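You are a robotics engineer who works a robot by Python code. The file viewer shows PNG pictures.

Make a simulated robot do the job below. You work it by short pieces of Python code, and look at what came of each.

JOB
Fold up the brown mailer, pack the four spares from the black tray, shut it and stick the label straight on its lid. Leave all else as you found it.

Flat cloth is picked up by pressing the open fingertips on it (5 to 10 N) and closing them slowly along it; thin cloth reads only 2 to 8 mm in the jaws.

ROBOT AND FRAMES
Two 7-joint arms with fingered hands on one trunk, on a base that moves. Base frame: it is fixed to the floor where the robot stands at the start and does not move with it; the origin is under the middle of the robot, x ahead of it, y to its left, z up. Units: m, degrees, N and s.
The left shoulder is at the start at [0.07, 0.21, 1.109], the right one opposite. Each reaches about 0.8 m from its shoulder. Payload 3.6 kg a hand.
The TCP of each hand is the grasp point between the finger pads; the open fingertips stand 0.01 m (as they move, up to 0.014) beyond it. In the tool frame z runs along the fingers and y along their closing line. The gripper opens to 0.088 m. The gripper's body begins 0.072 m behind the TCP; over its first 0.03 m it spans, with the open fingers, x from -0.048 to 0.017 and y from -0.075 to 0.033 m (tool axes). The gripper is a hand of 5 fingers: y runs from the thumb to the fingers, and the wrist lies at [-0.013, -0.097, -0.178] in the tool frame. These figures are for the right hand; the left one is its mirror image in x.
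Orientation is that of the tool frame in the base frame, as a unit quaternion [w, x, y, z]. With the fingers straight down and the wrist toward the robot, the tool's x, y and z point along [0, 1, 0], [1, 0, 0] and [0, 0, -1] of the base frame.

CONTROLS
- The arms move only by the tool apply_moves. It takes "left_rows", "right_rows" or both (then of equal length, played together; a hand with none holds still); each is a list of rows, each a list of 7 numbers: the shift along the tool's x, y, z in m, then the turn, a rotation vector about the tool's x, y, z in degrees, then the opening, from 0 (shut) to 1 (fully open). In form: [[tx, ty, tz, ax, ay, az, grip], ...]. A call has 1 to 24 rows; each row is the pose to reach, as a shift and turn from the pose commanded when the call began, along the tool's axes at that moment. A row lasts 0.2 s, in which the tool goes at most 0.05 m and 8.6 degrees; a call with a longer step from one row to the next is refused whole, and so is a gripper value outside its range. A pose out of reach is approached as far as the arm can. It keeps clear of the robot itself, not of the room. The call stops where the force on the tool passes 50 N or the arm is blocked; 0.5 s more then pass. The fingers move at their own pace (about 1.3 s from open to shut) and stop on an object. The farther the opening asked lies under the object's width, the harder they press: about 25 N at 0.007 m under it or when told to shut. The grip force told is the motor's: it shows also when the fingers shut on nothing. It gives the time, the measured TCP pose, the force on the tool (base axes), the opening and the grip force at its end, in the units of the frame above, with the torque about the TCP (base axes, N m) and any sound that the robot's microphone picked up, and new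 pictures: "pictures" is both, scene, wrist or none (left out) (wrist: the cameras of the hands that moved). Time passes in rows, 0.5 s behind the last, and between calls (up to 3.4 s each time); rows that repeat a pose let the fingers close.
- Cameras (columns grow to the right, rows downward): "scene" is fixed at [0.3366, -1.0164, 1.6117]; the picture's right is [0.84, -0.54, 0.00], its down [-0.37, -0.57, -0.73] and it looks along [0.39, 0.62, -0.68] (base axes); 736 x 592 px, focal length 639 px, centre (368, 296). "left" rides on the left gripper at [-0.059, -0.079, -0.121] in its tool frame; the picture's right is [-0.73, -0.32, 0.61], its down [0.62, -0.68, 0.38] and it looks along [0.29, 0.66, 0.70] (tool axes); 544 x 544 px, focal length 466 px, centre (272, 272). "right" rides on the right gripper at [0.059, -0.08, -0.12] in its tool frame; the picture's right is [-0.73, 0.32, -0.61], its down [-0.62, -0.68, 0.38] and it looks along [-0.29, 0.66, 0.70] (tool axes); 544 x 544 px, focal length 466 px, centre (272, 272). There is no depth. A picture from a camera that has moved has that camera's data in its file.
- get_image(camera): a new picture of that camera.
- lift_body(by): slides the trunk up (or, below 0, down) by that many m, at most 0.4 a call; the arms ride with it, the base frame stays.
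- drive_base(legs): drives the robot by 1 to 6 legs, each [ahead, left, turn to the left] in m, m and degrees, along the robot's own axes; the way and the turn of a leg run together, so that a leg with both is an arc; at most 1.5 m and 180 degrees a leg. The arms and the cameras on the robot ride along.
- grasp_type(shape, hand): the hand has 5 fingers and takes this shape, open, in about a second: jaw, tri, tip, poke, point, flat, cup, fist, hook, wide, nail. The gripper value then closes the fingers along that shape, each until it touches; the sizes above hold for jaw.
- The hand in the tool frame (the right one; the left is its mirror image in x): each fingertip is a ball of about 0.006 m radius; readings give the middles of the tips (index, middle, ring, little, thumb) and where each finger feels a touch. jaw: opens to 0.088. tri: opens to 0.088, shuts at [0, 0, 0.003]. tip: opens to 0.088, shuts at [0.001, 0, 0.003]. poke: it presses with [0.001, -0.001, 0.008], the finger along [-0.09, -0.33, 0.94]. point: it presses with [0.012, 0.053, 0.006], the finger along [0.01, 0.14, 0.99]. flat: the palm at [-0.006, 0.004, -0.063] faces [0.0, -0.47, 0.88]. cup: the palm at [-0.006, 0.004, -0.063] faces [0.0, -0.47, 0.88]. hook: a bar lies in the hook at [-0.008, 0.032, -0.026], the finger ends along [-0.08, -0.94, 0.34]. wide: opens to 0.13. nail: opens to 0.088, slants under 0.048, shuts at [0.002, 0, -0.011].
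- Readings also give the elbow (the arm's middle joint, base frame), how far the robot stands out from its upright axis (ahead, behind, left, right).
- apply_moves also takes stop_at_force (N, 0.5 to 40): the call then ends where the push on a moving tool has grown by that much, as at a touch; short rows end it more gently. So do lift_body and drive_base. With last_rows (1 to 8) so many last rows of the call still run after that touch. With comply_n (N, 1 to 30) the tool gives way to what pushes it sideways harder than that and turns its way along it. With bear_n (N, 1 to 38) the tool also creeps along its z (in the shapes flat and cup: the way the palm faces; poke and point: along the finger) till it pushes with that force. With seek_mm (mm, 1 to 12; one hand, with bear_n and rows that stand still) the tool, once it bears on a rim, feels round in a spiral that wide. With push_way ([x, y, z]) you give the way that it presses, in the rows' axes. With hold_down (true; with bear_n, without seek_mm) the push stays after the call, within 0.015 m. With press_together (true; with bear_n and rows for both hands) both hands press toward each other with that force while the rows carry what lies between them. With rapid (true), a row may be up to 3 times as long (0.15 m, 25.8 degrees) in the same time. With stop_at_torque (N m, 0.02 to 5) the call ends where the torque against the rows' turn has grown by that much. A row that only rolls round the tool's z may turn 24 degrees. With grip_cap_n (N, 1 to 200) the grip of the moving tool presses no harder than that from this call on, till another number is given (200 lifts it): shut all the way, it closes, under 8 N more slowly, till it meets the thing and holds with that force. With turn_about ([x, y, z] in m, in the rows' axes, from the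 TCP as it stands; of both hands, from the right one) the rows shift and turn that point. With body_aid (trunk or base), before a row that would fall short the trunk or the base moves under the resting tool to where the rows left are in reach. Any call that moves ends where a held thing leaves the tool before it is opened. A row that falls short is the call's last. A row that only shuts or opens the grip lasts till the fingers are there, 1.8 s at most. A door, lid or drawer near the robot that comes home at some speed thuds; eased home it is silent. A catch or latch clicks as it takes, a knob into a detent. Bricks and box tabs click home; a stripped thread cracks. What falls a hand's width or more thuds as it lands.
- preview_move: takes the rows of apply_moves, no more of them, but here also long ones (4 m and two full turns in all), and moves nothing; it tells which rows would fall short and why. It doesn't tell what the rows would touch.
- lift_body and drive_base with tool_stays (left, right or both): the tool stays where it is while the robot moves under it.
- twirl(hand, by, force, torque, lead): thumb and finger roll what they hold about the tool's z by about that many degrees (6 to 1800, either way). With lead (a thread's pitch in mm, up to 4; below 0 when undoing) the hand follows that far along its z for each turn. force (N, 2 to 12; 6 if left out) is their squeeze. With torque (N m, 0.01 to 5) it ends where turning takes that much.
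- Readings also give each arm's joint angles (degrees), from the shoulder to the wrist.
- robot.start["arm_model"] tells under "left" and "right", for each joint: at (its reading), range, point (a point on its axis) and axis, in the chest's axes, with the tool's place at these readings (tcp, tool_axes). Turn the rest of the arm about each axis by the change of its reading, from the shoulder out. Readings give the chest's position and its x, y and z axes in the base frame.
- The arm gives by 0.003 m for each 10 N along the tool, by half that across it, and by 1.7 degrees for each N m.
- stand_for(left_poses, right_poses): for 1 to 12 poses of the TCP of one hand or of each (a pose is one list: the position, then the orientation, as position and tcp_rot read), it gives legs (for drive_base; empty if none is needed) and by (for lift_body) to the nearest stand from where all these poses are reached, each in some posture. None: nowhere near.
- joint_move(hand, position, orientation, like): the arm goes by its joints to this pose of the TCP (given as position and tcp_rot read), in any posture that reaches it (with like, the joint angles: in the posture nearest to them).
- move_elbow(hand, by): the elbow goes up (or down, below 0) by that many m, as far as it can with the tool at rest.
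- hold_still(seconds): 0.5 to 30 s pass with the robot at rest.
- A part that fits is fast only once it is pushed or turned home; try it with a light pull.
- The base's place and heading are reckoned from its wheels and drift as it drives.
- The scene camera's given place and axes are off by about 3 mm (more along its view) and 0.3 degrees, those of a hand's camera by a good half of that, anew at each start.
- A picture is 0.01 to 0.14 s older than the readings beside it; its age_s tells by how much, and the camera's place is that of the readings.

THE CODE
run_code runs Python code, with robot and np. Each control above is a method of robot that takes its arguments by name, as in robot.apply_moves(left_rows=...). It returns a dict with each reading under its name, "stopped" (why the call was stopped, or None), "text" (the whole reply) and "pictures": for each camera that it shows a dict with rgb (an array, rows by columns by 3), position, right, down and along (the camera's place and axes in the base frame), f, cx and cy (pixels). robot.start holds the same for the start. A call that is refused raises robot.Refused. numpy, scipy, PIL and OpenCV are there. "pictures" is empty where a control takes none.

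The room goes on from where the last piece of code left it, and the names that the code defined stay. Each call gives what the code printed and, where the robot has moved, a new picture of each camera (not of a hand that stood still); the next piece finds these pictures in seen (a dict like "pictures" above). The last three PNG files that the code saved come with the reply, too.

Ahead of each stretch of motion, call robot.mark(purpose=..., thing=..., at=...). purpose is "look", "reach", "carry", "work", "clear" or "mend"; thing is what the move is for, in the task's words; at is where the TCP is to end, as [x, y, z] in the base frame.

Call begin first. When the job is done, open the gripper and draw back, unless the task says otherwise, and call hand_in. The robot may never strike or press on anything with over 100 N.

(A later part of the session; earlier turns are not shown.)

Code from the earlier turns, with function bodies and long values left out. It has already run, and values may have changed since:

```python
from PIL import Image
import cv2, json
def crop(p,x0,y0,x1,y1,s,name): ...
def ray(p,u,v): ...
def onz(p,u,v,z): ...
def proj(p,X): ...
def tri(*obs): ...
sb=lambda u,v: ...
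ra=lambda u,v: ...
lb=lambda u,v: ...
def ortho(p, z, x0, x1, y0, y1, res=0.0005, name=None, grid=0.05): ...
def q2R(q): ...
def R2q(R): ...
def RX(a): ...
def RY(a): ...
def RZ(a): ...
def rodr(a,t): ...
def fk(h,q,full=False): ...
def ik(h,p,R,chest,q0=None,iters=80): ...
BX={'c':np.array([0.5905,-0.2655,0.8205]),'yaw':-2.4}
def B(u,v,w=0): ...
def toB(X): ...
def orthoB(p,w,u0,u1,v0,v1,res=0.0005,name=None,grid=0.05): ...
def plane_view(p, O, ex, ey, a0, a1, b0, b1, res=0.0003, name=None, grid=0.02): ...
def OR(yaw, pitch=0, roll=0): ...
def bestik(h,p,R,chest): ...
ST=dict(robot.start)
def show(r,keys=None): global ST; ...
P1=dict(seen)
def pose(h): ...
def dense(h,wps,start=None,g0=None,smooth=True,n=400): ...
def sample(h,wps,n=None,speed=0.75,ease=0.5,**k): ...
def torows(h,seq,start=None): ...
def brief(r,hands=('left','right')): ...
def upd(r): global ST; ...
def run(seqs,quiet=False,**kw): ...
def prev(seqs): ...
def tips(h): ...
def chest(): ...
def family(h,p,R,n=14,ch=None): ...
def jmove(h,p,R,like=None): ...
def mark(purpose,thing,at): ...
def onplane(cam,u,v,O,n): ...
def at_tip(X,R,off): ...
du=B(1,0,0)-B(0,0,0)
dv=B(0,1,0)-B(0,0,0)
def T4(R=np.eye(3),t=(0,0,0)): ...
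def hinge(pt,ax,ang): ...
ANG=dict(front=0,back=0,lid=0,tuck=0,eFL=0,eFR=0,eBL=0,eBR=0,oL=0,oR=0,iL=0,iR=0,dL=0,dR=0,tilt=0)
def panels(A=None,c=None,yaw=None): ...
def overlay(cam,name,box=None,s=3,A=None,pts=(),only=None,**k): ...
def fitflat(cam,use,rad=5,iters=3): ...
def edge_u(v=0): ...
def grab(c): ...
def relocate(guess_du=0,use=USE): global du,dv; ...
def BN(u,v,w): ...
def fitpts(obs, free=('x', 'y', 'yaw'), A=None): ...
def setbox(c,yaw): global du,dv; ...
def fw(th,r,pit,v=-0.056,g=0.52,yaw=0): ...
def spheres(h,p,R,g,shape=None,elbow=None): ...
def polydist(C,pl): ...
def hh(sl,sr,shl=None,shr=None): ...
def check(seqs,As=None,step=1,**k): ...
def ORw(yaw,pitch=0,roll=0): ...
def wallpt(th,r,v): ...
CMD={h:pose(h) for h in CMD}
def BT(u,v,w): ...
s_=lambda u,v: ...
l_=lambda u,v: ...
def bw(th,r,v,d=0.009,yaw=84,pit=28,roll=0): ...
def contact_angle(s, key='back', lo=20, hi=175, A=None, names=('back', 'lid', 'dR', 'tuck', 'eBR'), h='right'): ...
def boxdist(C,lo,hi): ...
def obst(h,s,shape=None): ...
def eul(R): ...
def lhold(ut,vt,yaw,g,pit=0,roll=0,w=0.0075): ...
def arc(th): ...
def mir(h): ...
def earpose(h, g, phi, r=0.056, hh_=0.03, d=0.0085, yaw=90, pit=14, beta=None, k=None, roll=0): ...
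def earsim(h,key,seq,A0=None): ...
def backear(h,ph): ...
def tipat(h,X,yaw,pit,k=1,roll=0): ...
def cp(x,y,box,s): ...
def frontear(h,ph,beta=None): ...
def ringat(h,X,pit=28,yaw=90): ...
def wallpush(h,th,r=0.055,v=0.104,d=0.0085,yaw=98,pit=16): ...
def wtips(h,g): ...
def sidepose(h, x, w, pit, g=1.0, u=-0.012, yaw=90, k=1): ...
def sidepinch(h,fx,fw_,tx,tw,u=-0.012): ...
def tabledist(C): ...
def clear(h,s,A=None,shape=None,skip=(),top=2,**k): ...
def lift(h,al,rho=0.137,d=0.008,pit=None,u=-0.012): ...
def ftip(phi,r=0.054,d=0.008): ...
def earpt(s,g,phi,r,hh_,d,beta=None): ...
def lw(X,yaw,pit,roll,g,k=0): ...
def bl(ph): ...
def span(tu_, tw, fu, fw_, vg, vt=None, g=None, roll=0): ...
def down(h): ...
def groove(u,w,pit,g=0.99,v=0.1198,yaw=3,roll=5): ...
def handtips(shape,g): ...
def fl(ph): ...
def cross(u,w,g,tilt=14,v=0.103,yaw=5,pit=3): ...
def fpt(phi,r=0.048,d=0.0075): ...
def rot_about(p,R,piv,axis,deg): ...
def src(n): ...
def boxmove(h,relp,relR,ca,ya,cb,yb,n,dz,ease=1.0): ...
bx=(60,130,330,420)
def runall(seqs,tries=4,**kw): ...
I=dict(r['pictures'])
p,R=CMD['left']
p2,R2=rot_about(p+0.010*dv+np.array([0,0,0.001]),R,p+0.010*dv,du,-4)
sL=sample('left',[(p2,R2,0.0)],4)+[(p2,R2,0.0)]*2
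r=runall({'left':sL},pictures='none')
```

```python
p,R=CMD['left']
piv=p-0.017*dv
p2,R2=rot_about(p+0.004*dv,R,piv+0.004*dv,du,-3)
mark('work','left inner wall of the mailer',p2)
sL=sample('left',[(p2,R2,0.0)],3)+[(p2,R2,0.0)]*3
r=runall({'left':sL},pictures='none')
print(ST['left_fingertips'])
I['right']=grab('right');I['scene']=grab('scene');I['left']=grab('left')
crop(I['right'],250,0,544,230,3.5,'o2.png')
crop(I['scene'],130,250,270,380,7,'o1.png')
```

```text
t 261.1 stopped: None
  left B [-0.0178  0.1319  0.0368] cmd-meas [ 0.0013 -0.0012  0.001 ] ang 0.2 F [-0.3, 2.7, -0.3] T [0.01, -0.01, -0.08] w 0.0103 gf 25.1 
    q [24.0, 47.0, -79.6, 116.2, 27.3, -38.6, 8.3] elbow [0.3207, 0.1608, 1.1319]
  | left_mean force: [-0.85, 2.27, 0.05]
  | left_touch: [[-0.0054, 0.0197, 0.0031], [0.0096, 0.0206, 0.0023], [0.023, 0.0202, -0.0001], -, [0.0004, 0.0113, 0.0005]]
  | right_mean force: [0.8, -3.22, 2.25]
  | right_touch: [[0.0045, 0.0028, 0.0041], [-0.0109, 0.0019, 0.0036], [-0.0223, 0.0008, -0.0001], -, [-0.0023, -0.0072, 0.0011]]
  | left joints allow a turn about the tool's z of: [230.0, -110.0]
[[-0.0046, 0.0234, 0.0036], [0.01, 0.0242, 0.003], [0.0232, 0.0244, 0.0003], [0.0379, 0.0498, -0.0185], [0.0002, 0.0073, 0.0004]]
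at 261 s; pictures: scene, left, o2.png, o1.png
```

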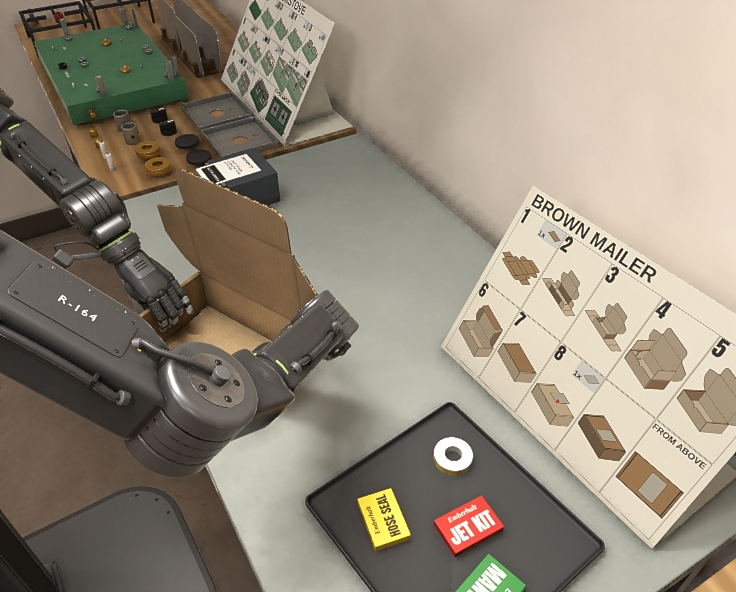

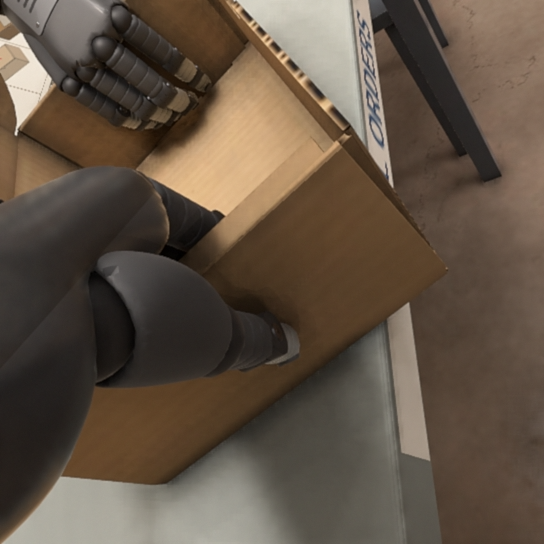

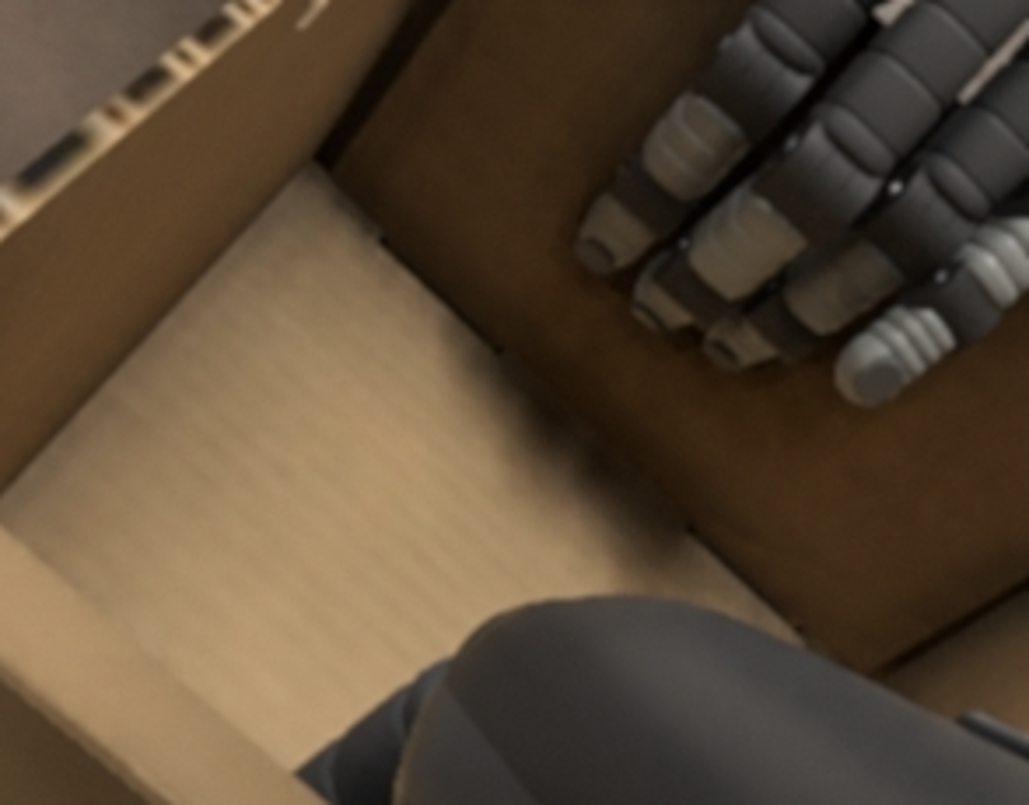

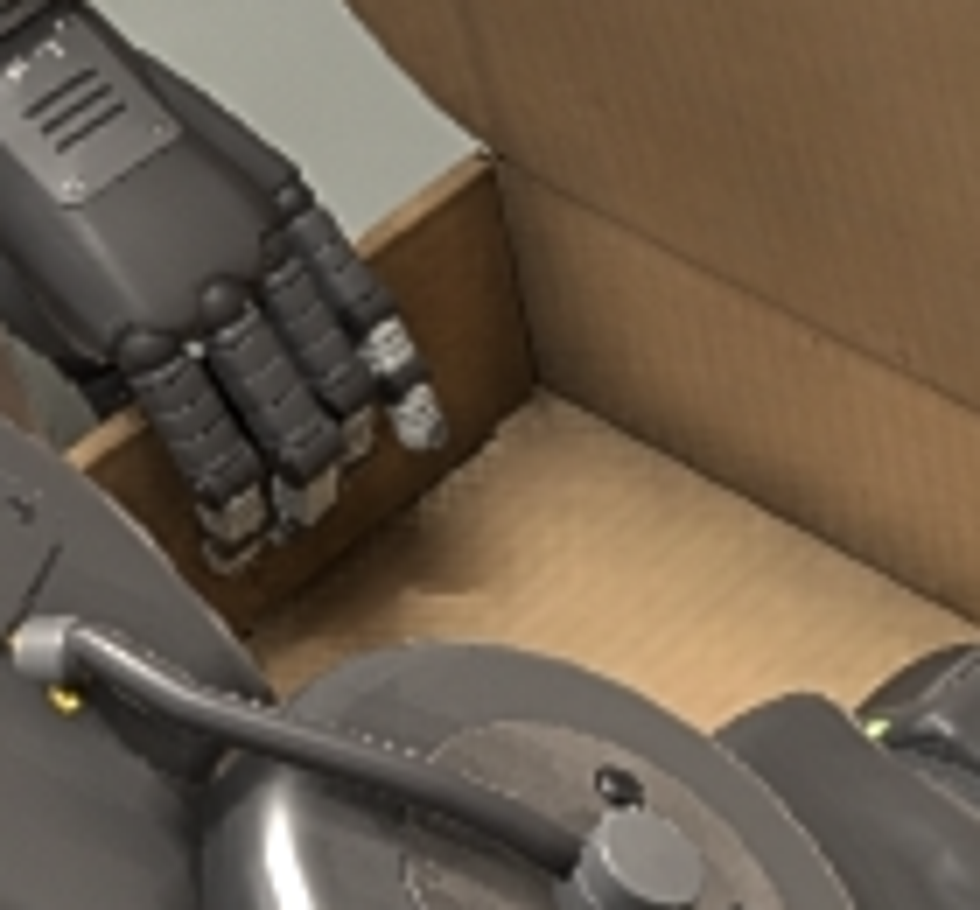

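```python
p,R=CMD['left'];print(eul(R))
off=np.array([0,0.0155,0.002]);pc=p+R@off;print(toB(pc))
R2=rodr(dv,np.radians(6))@OR(-90,7,0)
tgt=B(toB(pc)[0],toB(pc)[1],0.0135)
p2=tgt-R2@off
print(eul(R2),toB(p2))
mark('work','left side wall of the mailer',p2)
sL=sample('left',[(p2,R2,0.0)],6)
r=runall({'left':sL},grip_cap_n=9,pictures='none')
print(ST['left_fingertips'],[toB(t) for t in tips('left')])
I['right']=grab('right');I['scene']=grab('scene');I['left']=grab('left')
crop(I['right'],250,0,544,230,3.5,'o2.png')
crop(I['scene'],130,250,270,380,7,'o1.png')
```

```text
[-90.   0.  -0.]
[-0.017   0.1148  0.0358]
[-89.3   7.   -6. ] [-0.017   0.1304  0.0136]
t 262.8 stopped: None
  left B [-0.0188  0.1272  0.024 ] cmd-meas [ 0.0004  0.0037 -0.0104] ang 2.0 F [-2.2, -1.1, 27.4] T [0.64, -0.68, -0.5] w 0.0111 gf 8.3 
    q [26.1, 48.1, -83.4, 109.7, 36.8, -23.6, 2.0] elbow [0.3231, 0.1645, 1.1388]
  | left_touch: [[-0.0081, 0.023, -0.0523], -, [0.0248, 0.0221, -0.0544], [0.0401, 0.0214, -0.0566], [-0.0004, 0.0056, 0.0019]]
  | right_touch: [[0.0053, 0.0038, 0.0041], [-0.0098, 0.0019, 0.0029], [-0.0218, 0.0009, -0.001], -, [-0.0019, -0.0055, 0.0011]]
  | left joints allow a turn about the tool's z of: [10.0, -110.0]
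  | heard: click, click
[[-0.0049, 0.0239, 0.0032], [0.0104, 0.022, 0.001], [0.0228, 0.0216, 0.0007], [0.0365, 0.0546, -0.0206], [0.0002, 0.0031, 0.0018]] [array([-0.024 ,  0.1032,  0.0242]), array([-0.0086,  0.1051,  0.025 ]), array([0.0038, 0.1054, 0.0244]), array([0.0189, 0.0751, 0.0486]), array([-0.0187,  0.1239,  0.0226])]
at 263 s; pictures: scene, left, o2.png, o1.png
```

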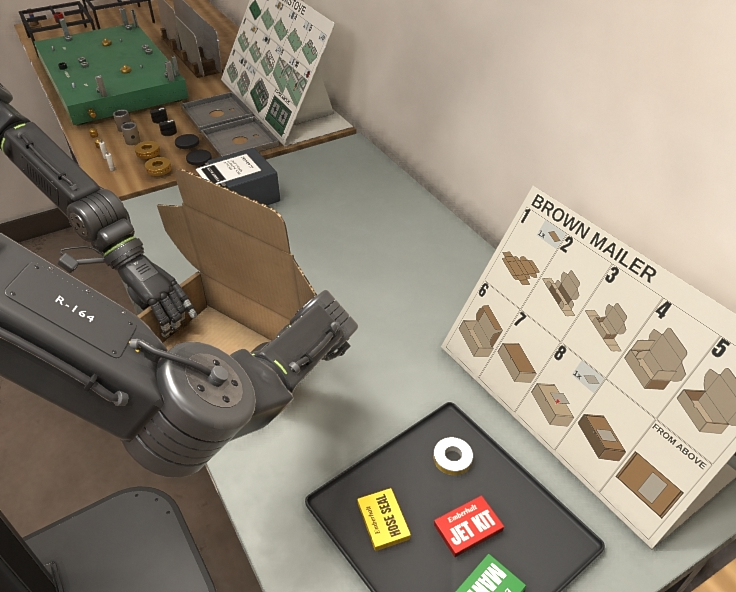

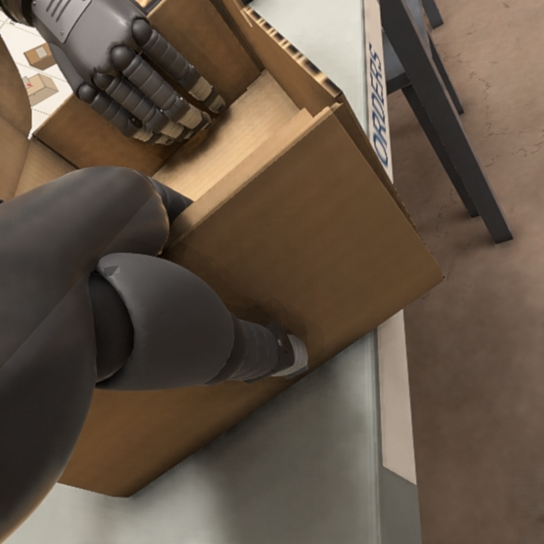

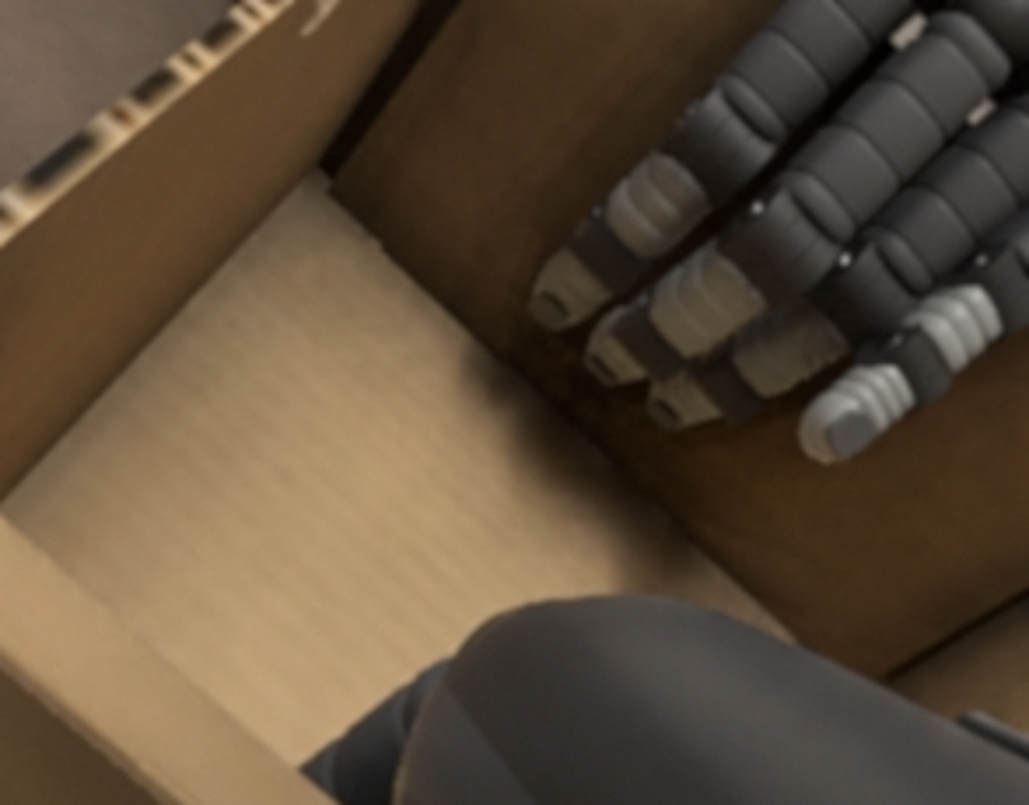

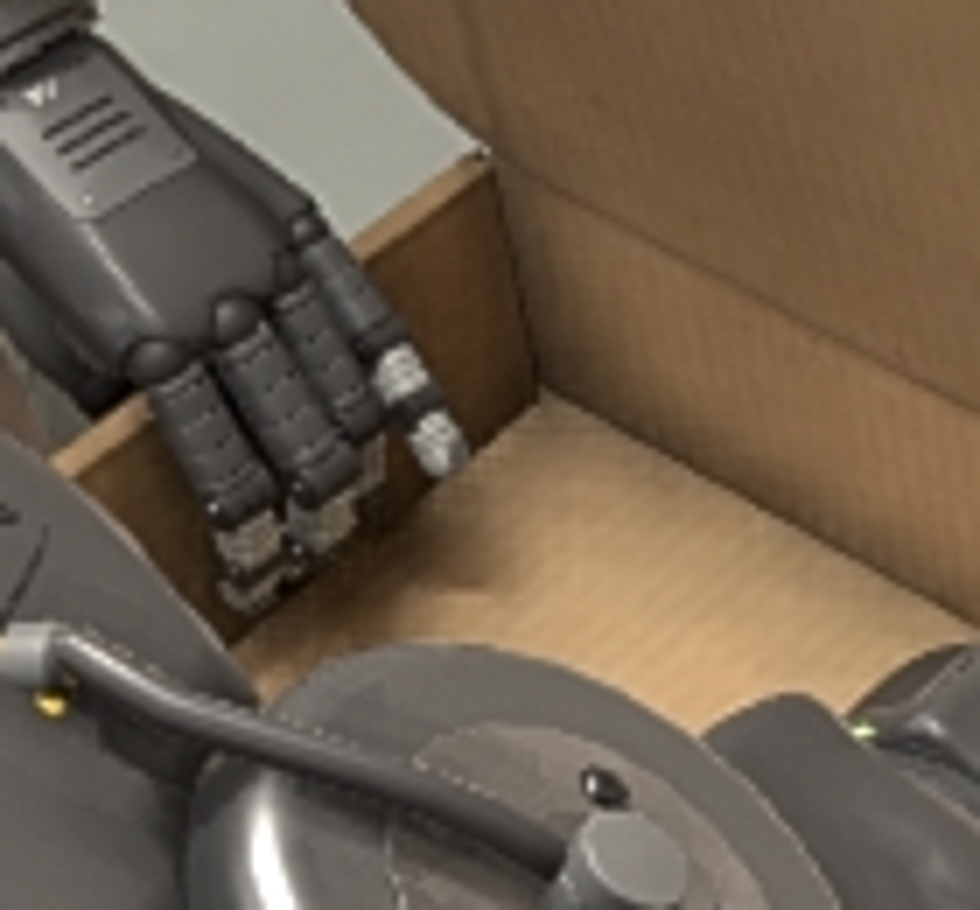

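```python
ANG.update(oL=90,iL=180,eFL=90,eBL=90)
crop(I['scene'],330,410,560,592,4.5,'s1.png')
print(P1.keys(),P1['right']['position'],P1['right']['along'])
Image.fromarray(P1['right']['rgb']).resize((1088,1088),Image.BICUBIC).save('s2.png')
crop(I['scene'],440,250,736,540,3.6,'s3.png')
```

```text
dict_keys(['scene', 'right', 'left']) [ 0.4154 -0.6312  1.282 ] [ 0.6558 -0.2892 -0.6973]
at 263 s; pictures: s1.png, s2.png, s3.png
```

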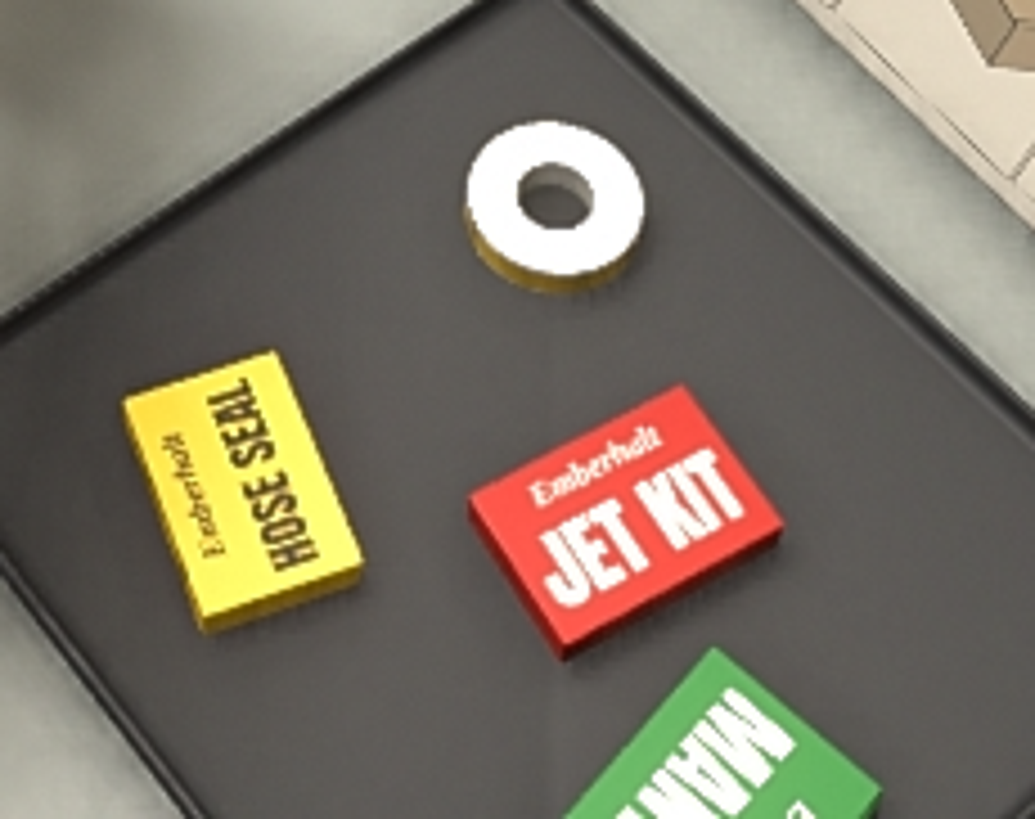

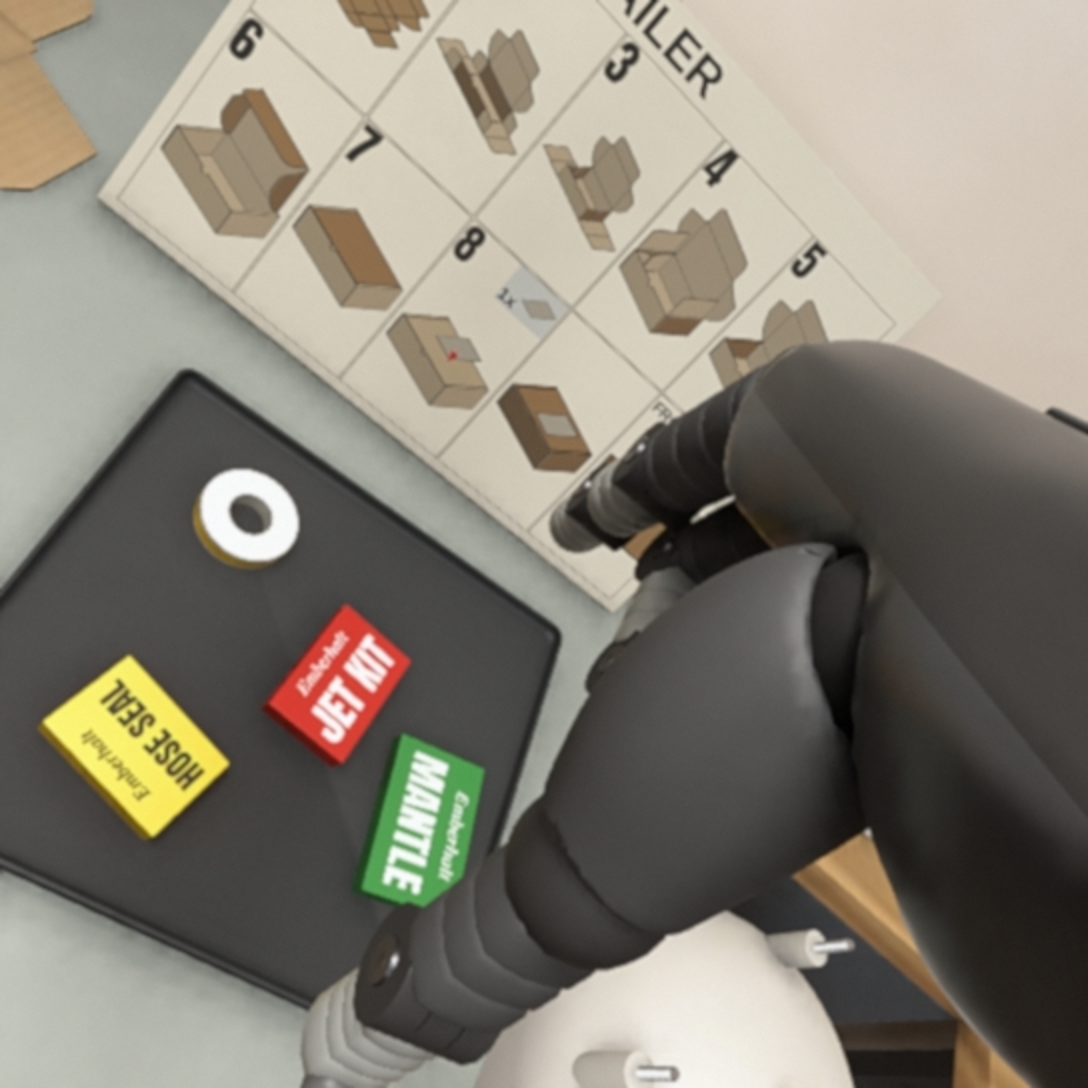

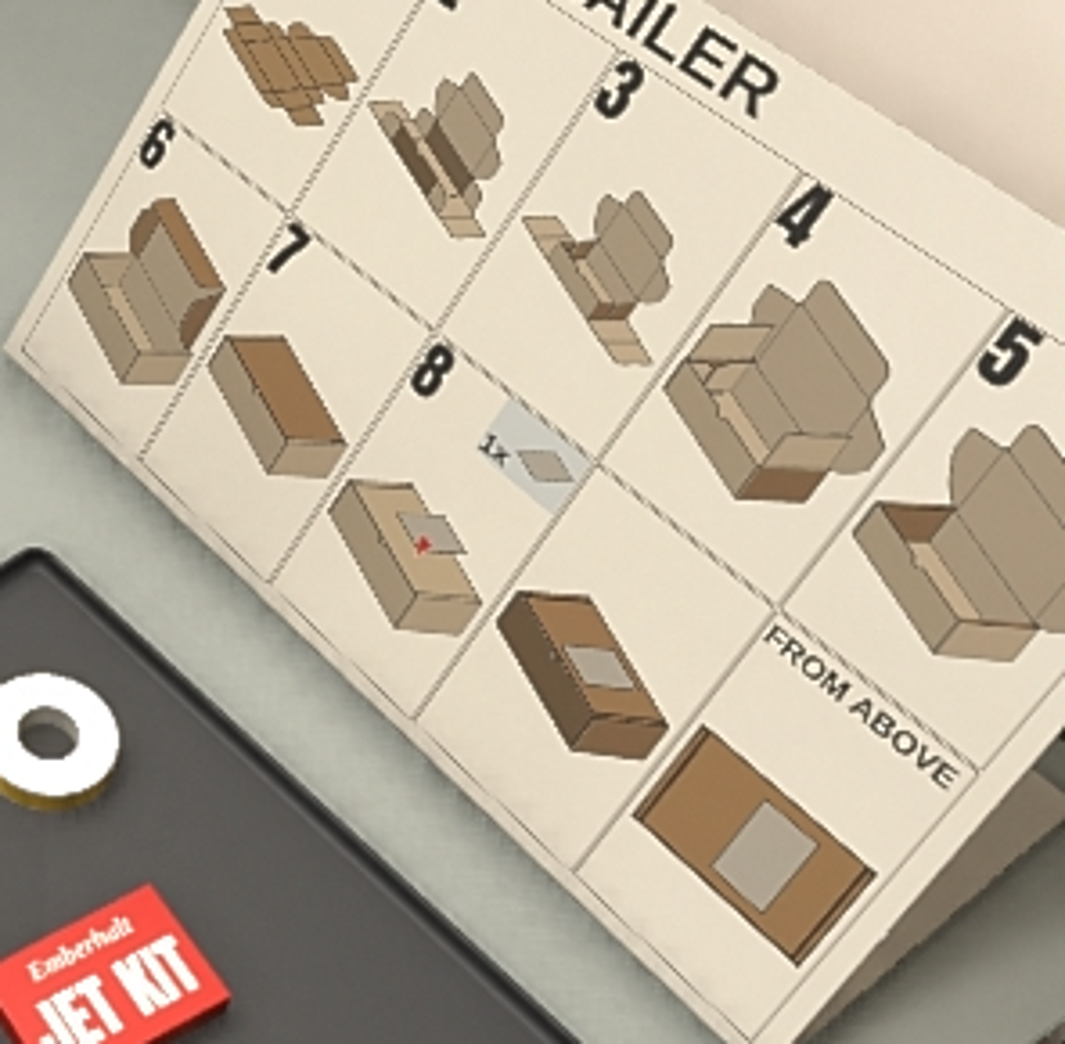

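```python
sc=I['scene'];pr_=P1['right'];b1=(330,410)
def T2(a,b):
    o=tri((sc,*cp(*a,b1,4.5)),(pr_,b[0]/2,b[1]/2));return o
pts={'yellow':[((124,398),(43,724)),((273,349),(130,656)),((364,561),(230,763)),((203,618),(151,833))],
'red':[((470,496),(268,703)),((681,385),(346,604)),((784,522),(411,661)),((561,644),(339,760))],
'green':[((714,646),(401,734)),((882,790),(485,768))],
'roll':[((556,196),(250,515))]}
for k_,l in pts.items():
    for a,b in l: print(k_,T2(a,b))
# board: FROM ABOVE
b3=(440,250)
crop(sc,605,440,695,530,11,'s1.png')
Hm=cv2.getPerspectiveTransform(np.float32([(703,727),(876,874),(798,965),(634,815)]),np.float32([(0.078,0.1215),(0.078,-0.1215),(-0.078,-0.1215),(-0.078,0.1215)]))
print(cv2.perspectiveTransform(np.float32([[(766,800),(818,846),(765,913),(712,867)]]),Hm))
ortho(sc,0.839,0.48,0.82,-0.9,-0.55,0.0004,'s2.png');ortho(pr_,0.839,0.48,0.82,-0.9,-0.55,0.0004,'s3.png')
```

```text
yellow (array([ 0.5604, -0.6388,  0.833 ]), [0.0014, 0.0014])
yellow (array([ 0.6071, -0.6493,  0.8333]), [0.0008, 0.0008])
yellow (array([ 0.592 , -0.7178,  0.8316]), [0.0008, 0.0008])
yellow (array([ 0.546 , -0.7056,  0.8282]), [0.0001, 0.0001])
red (array([ 0.6296, -0.7176,  0.8297]), [0.001, 0.001])
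red (array([ 0.7038, -0.7238,  0.8314]), [0.0005, 0.0005])
red (array([ 0.6997, -0.7736,  0.8325]), [0.0009, 0.0009])
red (array([ 0.6258, -0.766 ,  0.8291]), [0.0001, 0.0001])
green (array([ 0.66  , -0.7898,  0.8296]), [0.0011, 0.0011])
green (array([ 0.672 , -0.8448,  0.8319]), [0.0002, 0.0002])
roll (array([ 0.713 , -0.6519,  0.8302]), [0.001, 0.001])
[[[ 0.0583  0.0156]
  [ 0.0569 -0.0581]
  [-0.0562 -0.0605]
  [-0.0583  0.0151]]]
at 263 s; pictures: s1.png, s2.png, s3.png
```

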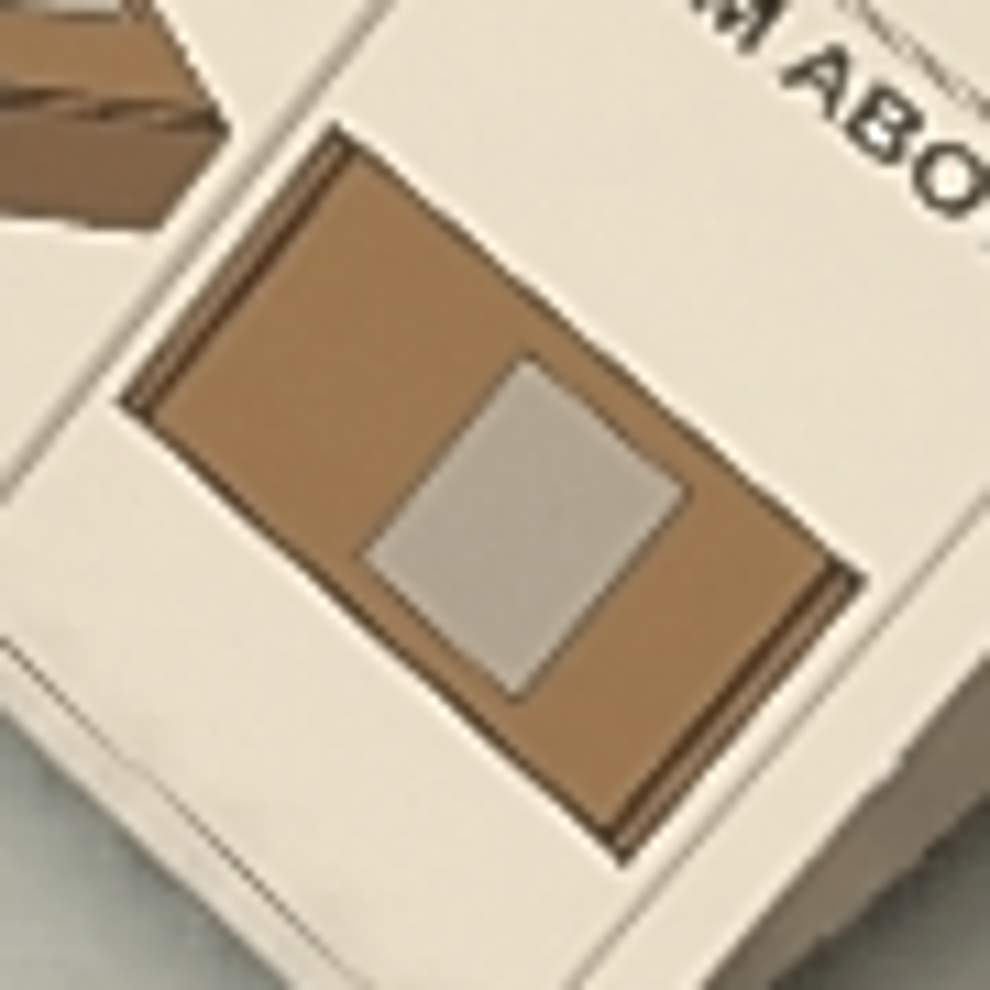

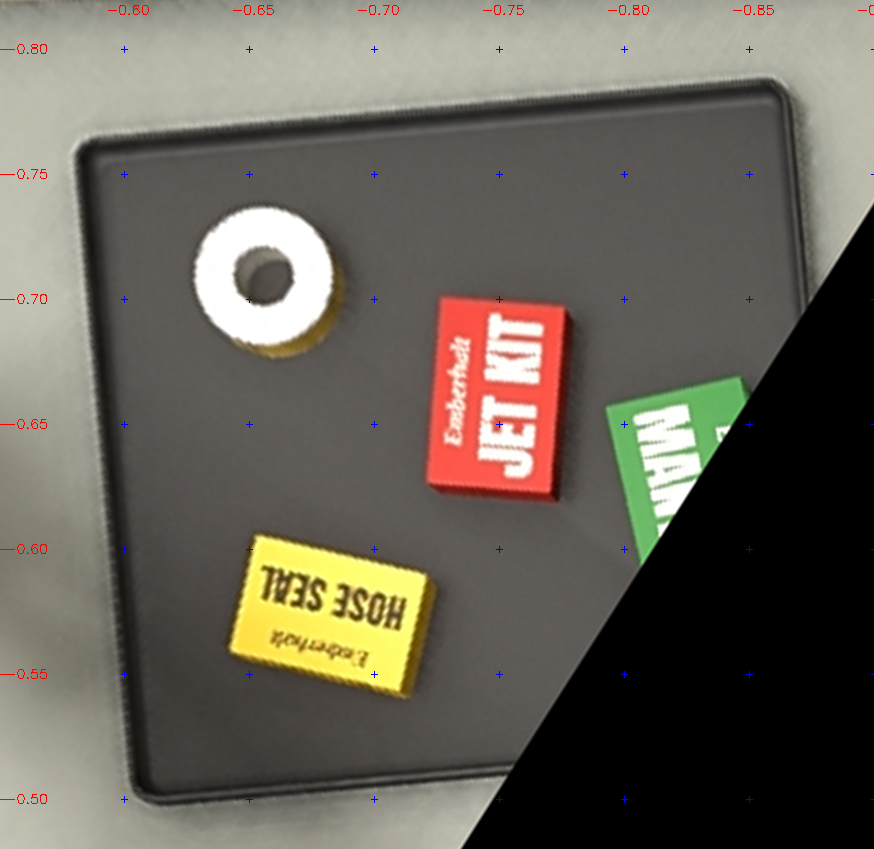

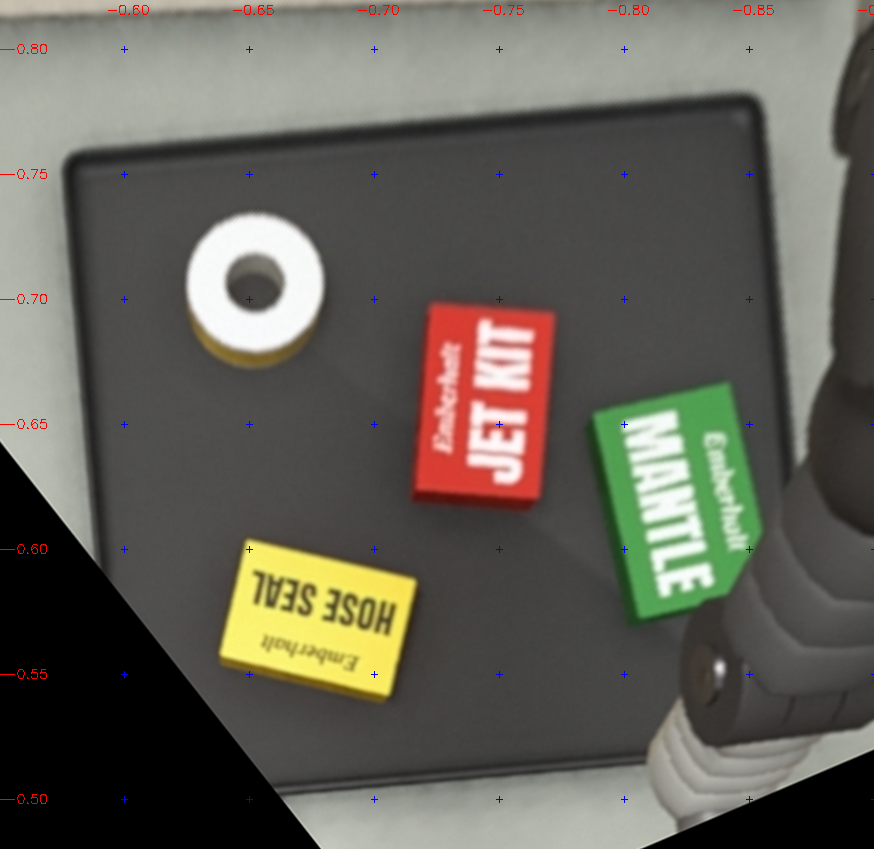

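```python
b7=(130,250)
obs=[(I['scene'],'back',2,*cp(492,158,b7,7)),(I['scene'],'iL',2,*cp(537,385,b7,7)),(I['left'],'oL',0,443,277),(I['left'],'oL',3,130,495),(I['left'],'oL',1,331,106),(I['right'],'iL',1,*cp(330,185,(250,0),3.5)),(I['right'],'oR',0,103,295)]
A,c,yaw=fitpts(obs[:1]+obs[2:5]+obs[6:],('x','y','yaw'))
print(toB(c));setbox(c,yaw)
ANG.update(lid=7)
overlay(I['scene'],'o1.png',bx,3.5);overlay(I['left'],'o3.png',None,2);overlay(I['right'],'o2.png',None,2)
for g in (1,.82,.65,.55,.4): print(g,handtips('wide',g)[0].round(4).tolist())
for h in ('left','right'): print(h,toB(pose(h)[0]),eul(pose(h)[1]),eul(CMD[h][1]),CMD[h][0]-pose(h)[0],ST[h+'_ft_force'])
```

```text
{'x': np.float64(0.5128), 'y': np.float64(-0.3067), 'yaw': np.float64(22.5439)} res [ 1.5 -0.8  0.3 -5.8  1.1 -6.  -4.3 -1.8  9.2 -7.3]
[ 0.0025 -0.0018  0.    ]
1 [[0.005, 0.071, -0.011], [-0.009, 0.071, -0.01], [-0.023, 0.071, -0.013], [-0.036, 0.069, -0.027], [0.0, -0.071, -0.011]]
0.82 [[0.005, 0.0593, -0.0032], [-0.009, 0.0593, -0.0022], [-0.023, 0.0593, -0.0052], [-0.036, 0.0573, -0.0192], [0.0, -0.0593, -0.0032]]
0.65 [[0.005, 0.0482, 0.0017], [-0.009, 0.0482, 0.0027], [-0.023, 0.0482, -0.0003], [-0.036, 0.0462, -0.0143], [0.0, -0.0482, 0.0017]]
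0.55 [[0.005, 0.0418, 0.0024], [-0.009, 0.0418, 0.0034], [-0.023, 0.0418, 0.0004], [-0.036, 0.0398, -0.0136], [0.0, -0.0418, 0.0024]]
0.4 [[0.005, 0.032, 0.003], [-0.009, 0.032, 0.004], [-0.023, 0.032, 0.001], [-0.036, 0.03, -0.013], [0.0, -0.032, 0.003]]
left [-0.0215  0.129   0.024 ] [-90.2   7.2  -4.2] [-89.2   7.   -6. ] [ 0.0004  0.0037 -0.0104] [-2.2, -1.1, 27.4]
right [-0.0255 -0.114   0.0137] [94.7 -1.8  7.2] [93.5 -0.   9. ] [-0.0017 -0.0005 -0.005 ] [1.2, 0.5, 2.4]
at 263 s; pictures: o1.png, o3.png, o2.png
```

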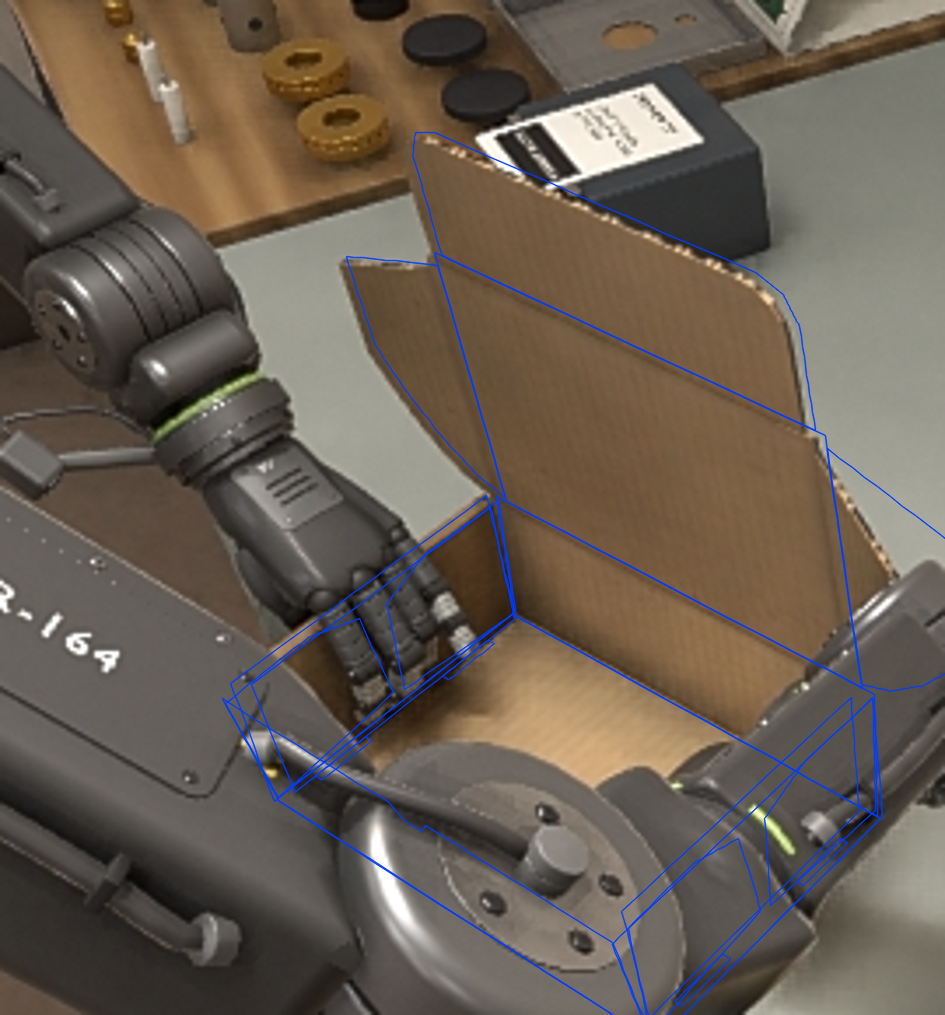

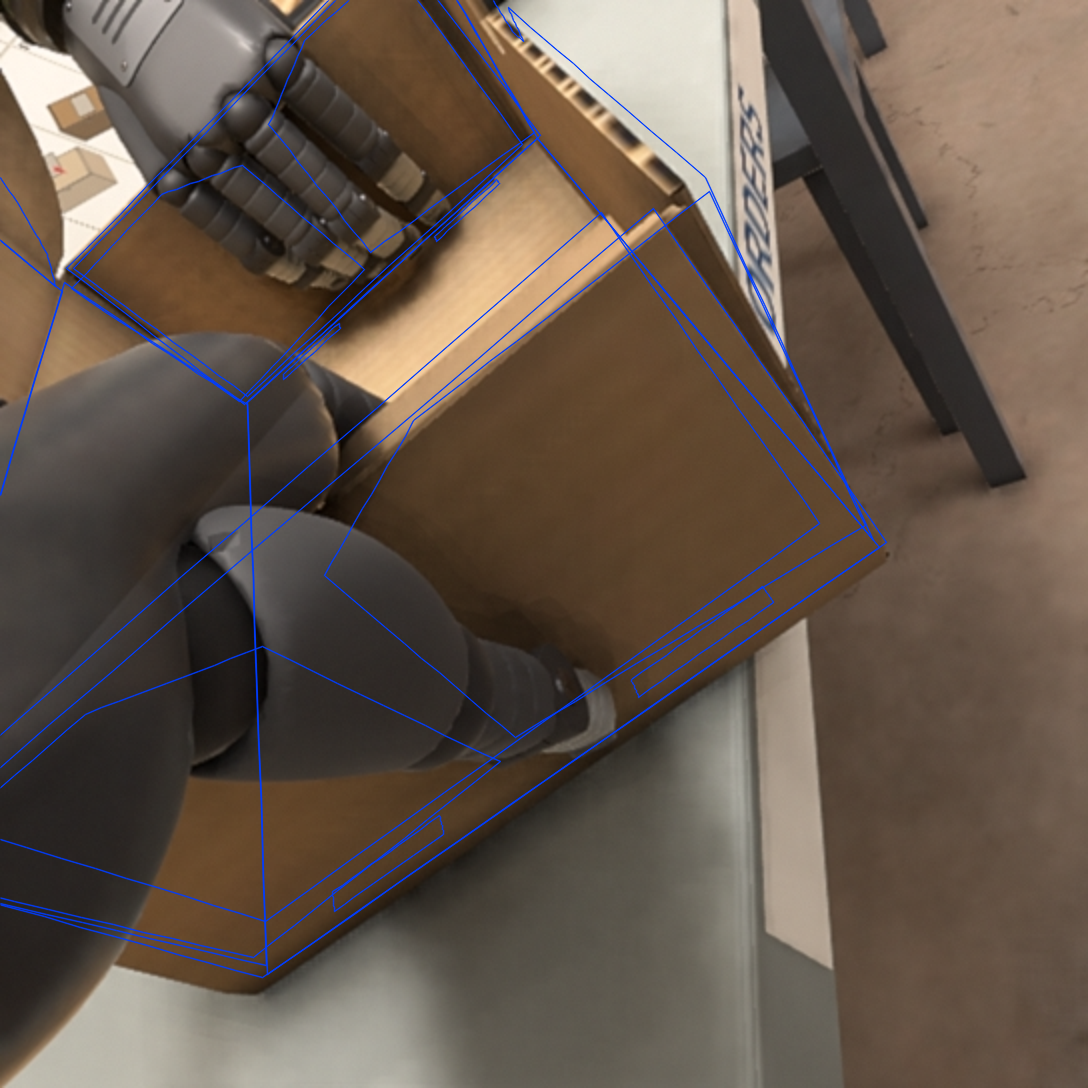

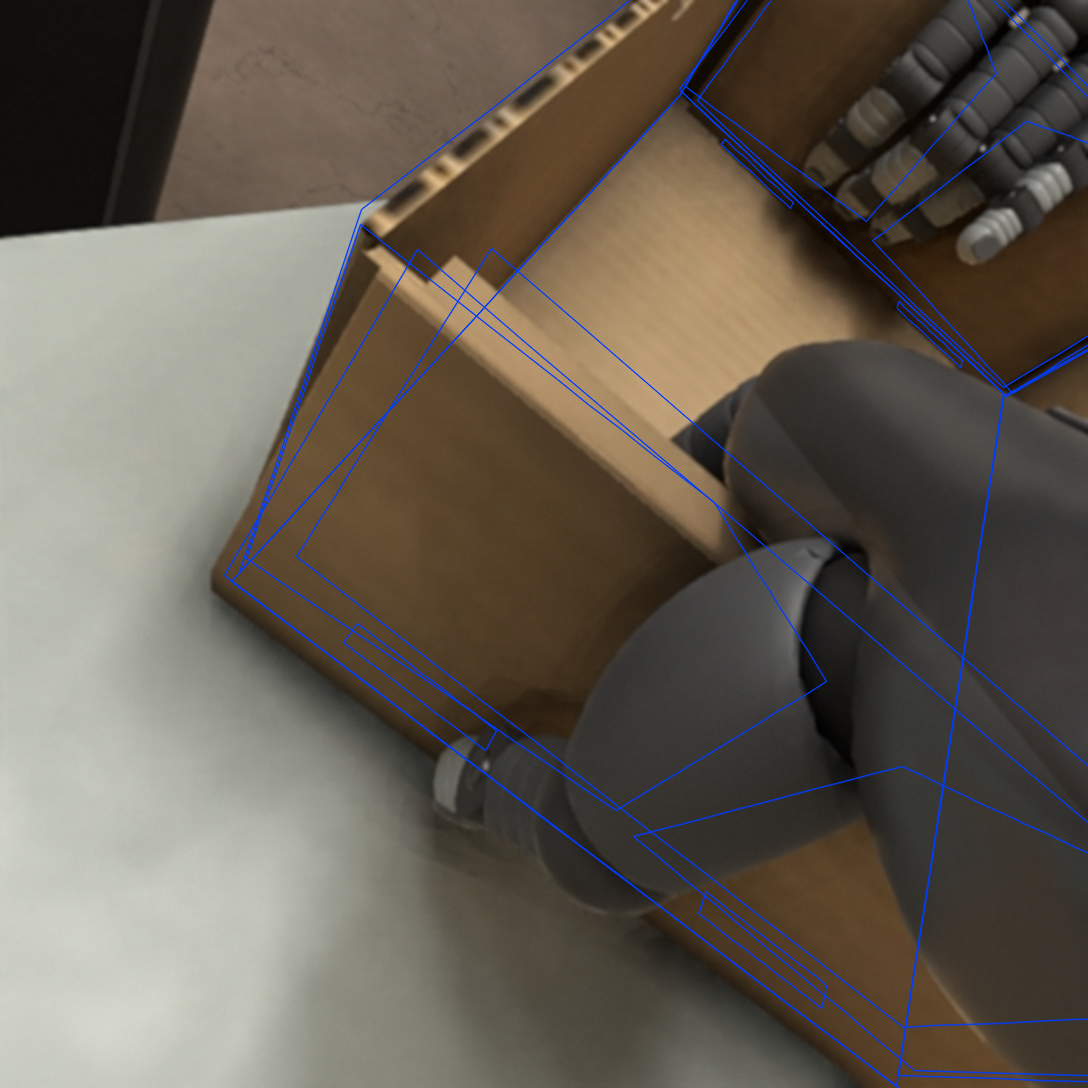

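```python
ANG.update(front=87,lid=8)
def resync(h):
    p,R=pose(h);Ft=R.T@np.array(ST[h+'_ft_force']);CMD[h]=(p-R@(Ft*np.array([0.00015,0.00015,0.0003])),R)
resync('right')
c0,y0=BX['c'].copy(),BX['yaw'];c1,y1=np.array([0.605,-0.253,0.8205]),-2.0
rel={}
pL_,RL_=pose('left');rel['left']=(toB(pL_+[0,0,-0.0005]),RZ(y0).T@RL_)
rel['right']=(toB(CMD['right'][0]),RZ(y0).T@CMD['right'][1])
seqs={}
for h in ('left','right'):
    a=(B(*rel[h][0]),RZ(y0)@rel[h][1],0.0)
    seqs[h]=sample(h,[a],2)+boxmove(h,*rel[h],c0,y0,c1,y1,9,lambda t:0)
prev(seqs)
setbox(c1,y1)
GREEN=(np.array([0.623,-0.826]),12.0)
def topdown(xy,hd,z): return np.array([xy[0],xy[1],z]),ORw(hd)
st=(seqs['right'][-1][0],seqs['right'][-1][1])
up1=(st[0]+[0,0,0.004],st[1],0.16)
up2=(st[0]+np.array([-0.005,0,0.085]),OR(88,0,3),0.3)
via=(np.array([0.585,-0.52,0.935]),ORw(55),0.5)
hov=(*topdown(GREEN[0],GREEN[1],0.885),0.82)
sR2=[(st[0],st[1],0.16)]+sample('right',[up2,via,hov],17,start=st,g0=0.16,ease=0.5)
q=ST['right_joint angles']
for s in sR2:
    q,e,m=ik('right',s[0],s[1],chest(),q,40);print(s[0].round(3),clear('right',s),np.round(q),round(m))
setbox(c0,y0)
```

```text
every row is in reach
left fingertips at the last pose, as now bent (base frame): [[0.58, -0.147, 0.844], [0.595, -0.146, 0.844], [0.608, -0.146, 0.845], [0.622, -0.176, 0.869], [0.586, -0.126, 0.842]]
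right fingertips at the last pose, as now bent (base frame): [[0.569, -0.36, 0.831], [0.584, -0.36, 0.83], [0.598, -0.361, 0.832], [0.611, -0.359, 0.841], [0.576, -0.377, 0.833]]
[ 0.575 -0.366  0.833] [(-8, 'iR', 'palm'), (-2, 'oR', 'palm')] [ 37.  32. -67.  72.  89. -58. -69.] 23
[ 0.573 -0.366  0.86 ] [(5, 'oR', 'th'), (8, 'eFR', 'th')] [ 39.  36. -68.  80.  88. -57. -63.] 24
[ 0.572 -0.366  0.891] [(8, 'oR', 'th'), (10, 'iR', 'f3')] [ 40.  41. -69.  88.  88. -56. -57.] 25
[ 0.57  -0.366  0.915] [(15, 'oR', 'th'), (17, 'iR', 'f1')] [ 41.  44. -69.  95.  86. -54. -51.] 27
[ 0.571 -0.371  0.923] [(19, 'iR', 'f1'), (25, 'oR', 'th')] [ 40.  46. -67.  98.  82. -52. -45.] 29
[ 0.573 -0.394  0.928] [(16, 'iR', 'f1'), (17, 'oR', 'f1')] [ 37.  50. -64. 101.  80. -49. -39.] 32
[ 0.576 -0.432  0.932] [(33, 'oR', 'f0'), (39, 'iR', 'f0')] [ 33.  56. -60. 103.  80. -47. -37.] 34
[ 0.581 -0.478  0.934] [(47, 'dR', 'f3'), (71, 'oR', 'f0')] [ 28.  61. -54. 103.  81. -44. -36.] 37
[ 0.585 -0.522  0.935] [(76, 'dR', 'f1'), (106, 'table', 'f1')] [ 22.  65. -49. 102.  83. -41. -35.] 40
[ 0.589 -0.561  0.934] [(103, 'dR', 'f0'), (106, 'table', 'f1')] [ 18.  67. -44.  99.  85. -39. -36.] 42
[ 0.594 -0.6    0.931] [(103, 'table', 'f1'), (135, 'dR', 'f0')] [ 13.  68. -38.  95.  89. -38. -38.] 43
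[ 0.599 -0.639  0.927] [(99, 'table', 'f1'), (171, 'dR', 'f0')] [  9.  68. -31.  90.  91. -38. -40.] 43
[ 0.603 -0.677  0.921] [(93, 'table', 'f1'), (210, 'dR', 'f0')] [  5.  65. -24.  84.  91. -40. -42.] 41
[ 0.608 -0.714  0.914] [(87, 'table', 'f1'), (248, 'dR', 'f0')] [  4.  61. -17.  77.  90. -43. -45.] 38
[ 0.612 -0.748  0.906] [(80, 'table', 'f1'), (284, 'dR', 'f0')] [  5.  58. -12.  70.  89. -46. -48.] 35
[ 0.617 -0.779  0.898] [(74, 'table', 'f1'), (317, 'dR', 'f0')] [  9.  54.  -9.  61.  87. -48. -51.] 33
[ 0.62  -0.805  0.891] [(67, 'table', 'f1'), (343, 'dR', 'cam')] [ 14.  51.  -6.  52.  84. -50. -56.] 31
[ 0.623 -0.826  0.885] [(62, 'table', 'f1'), (356, 'dR', 'cam')] [ 19.  48.  -3.  43.  81. -52. -60.] 29
at 263 s; pictures: scene
```

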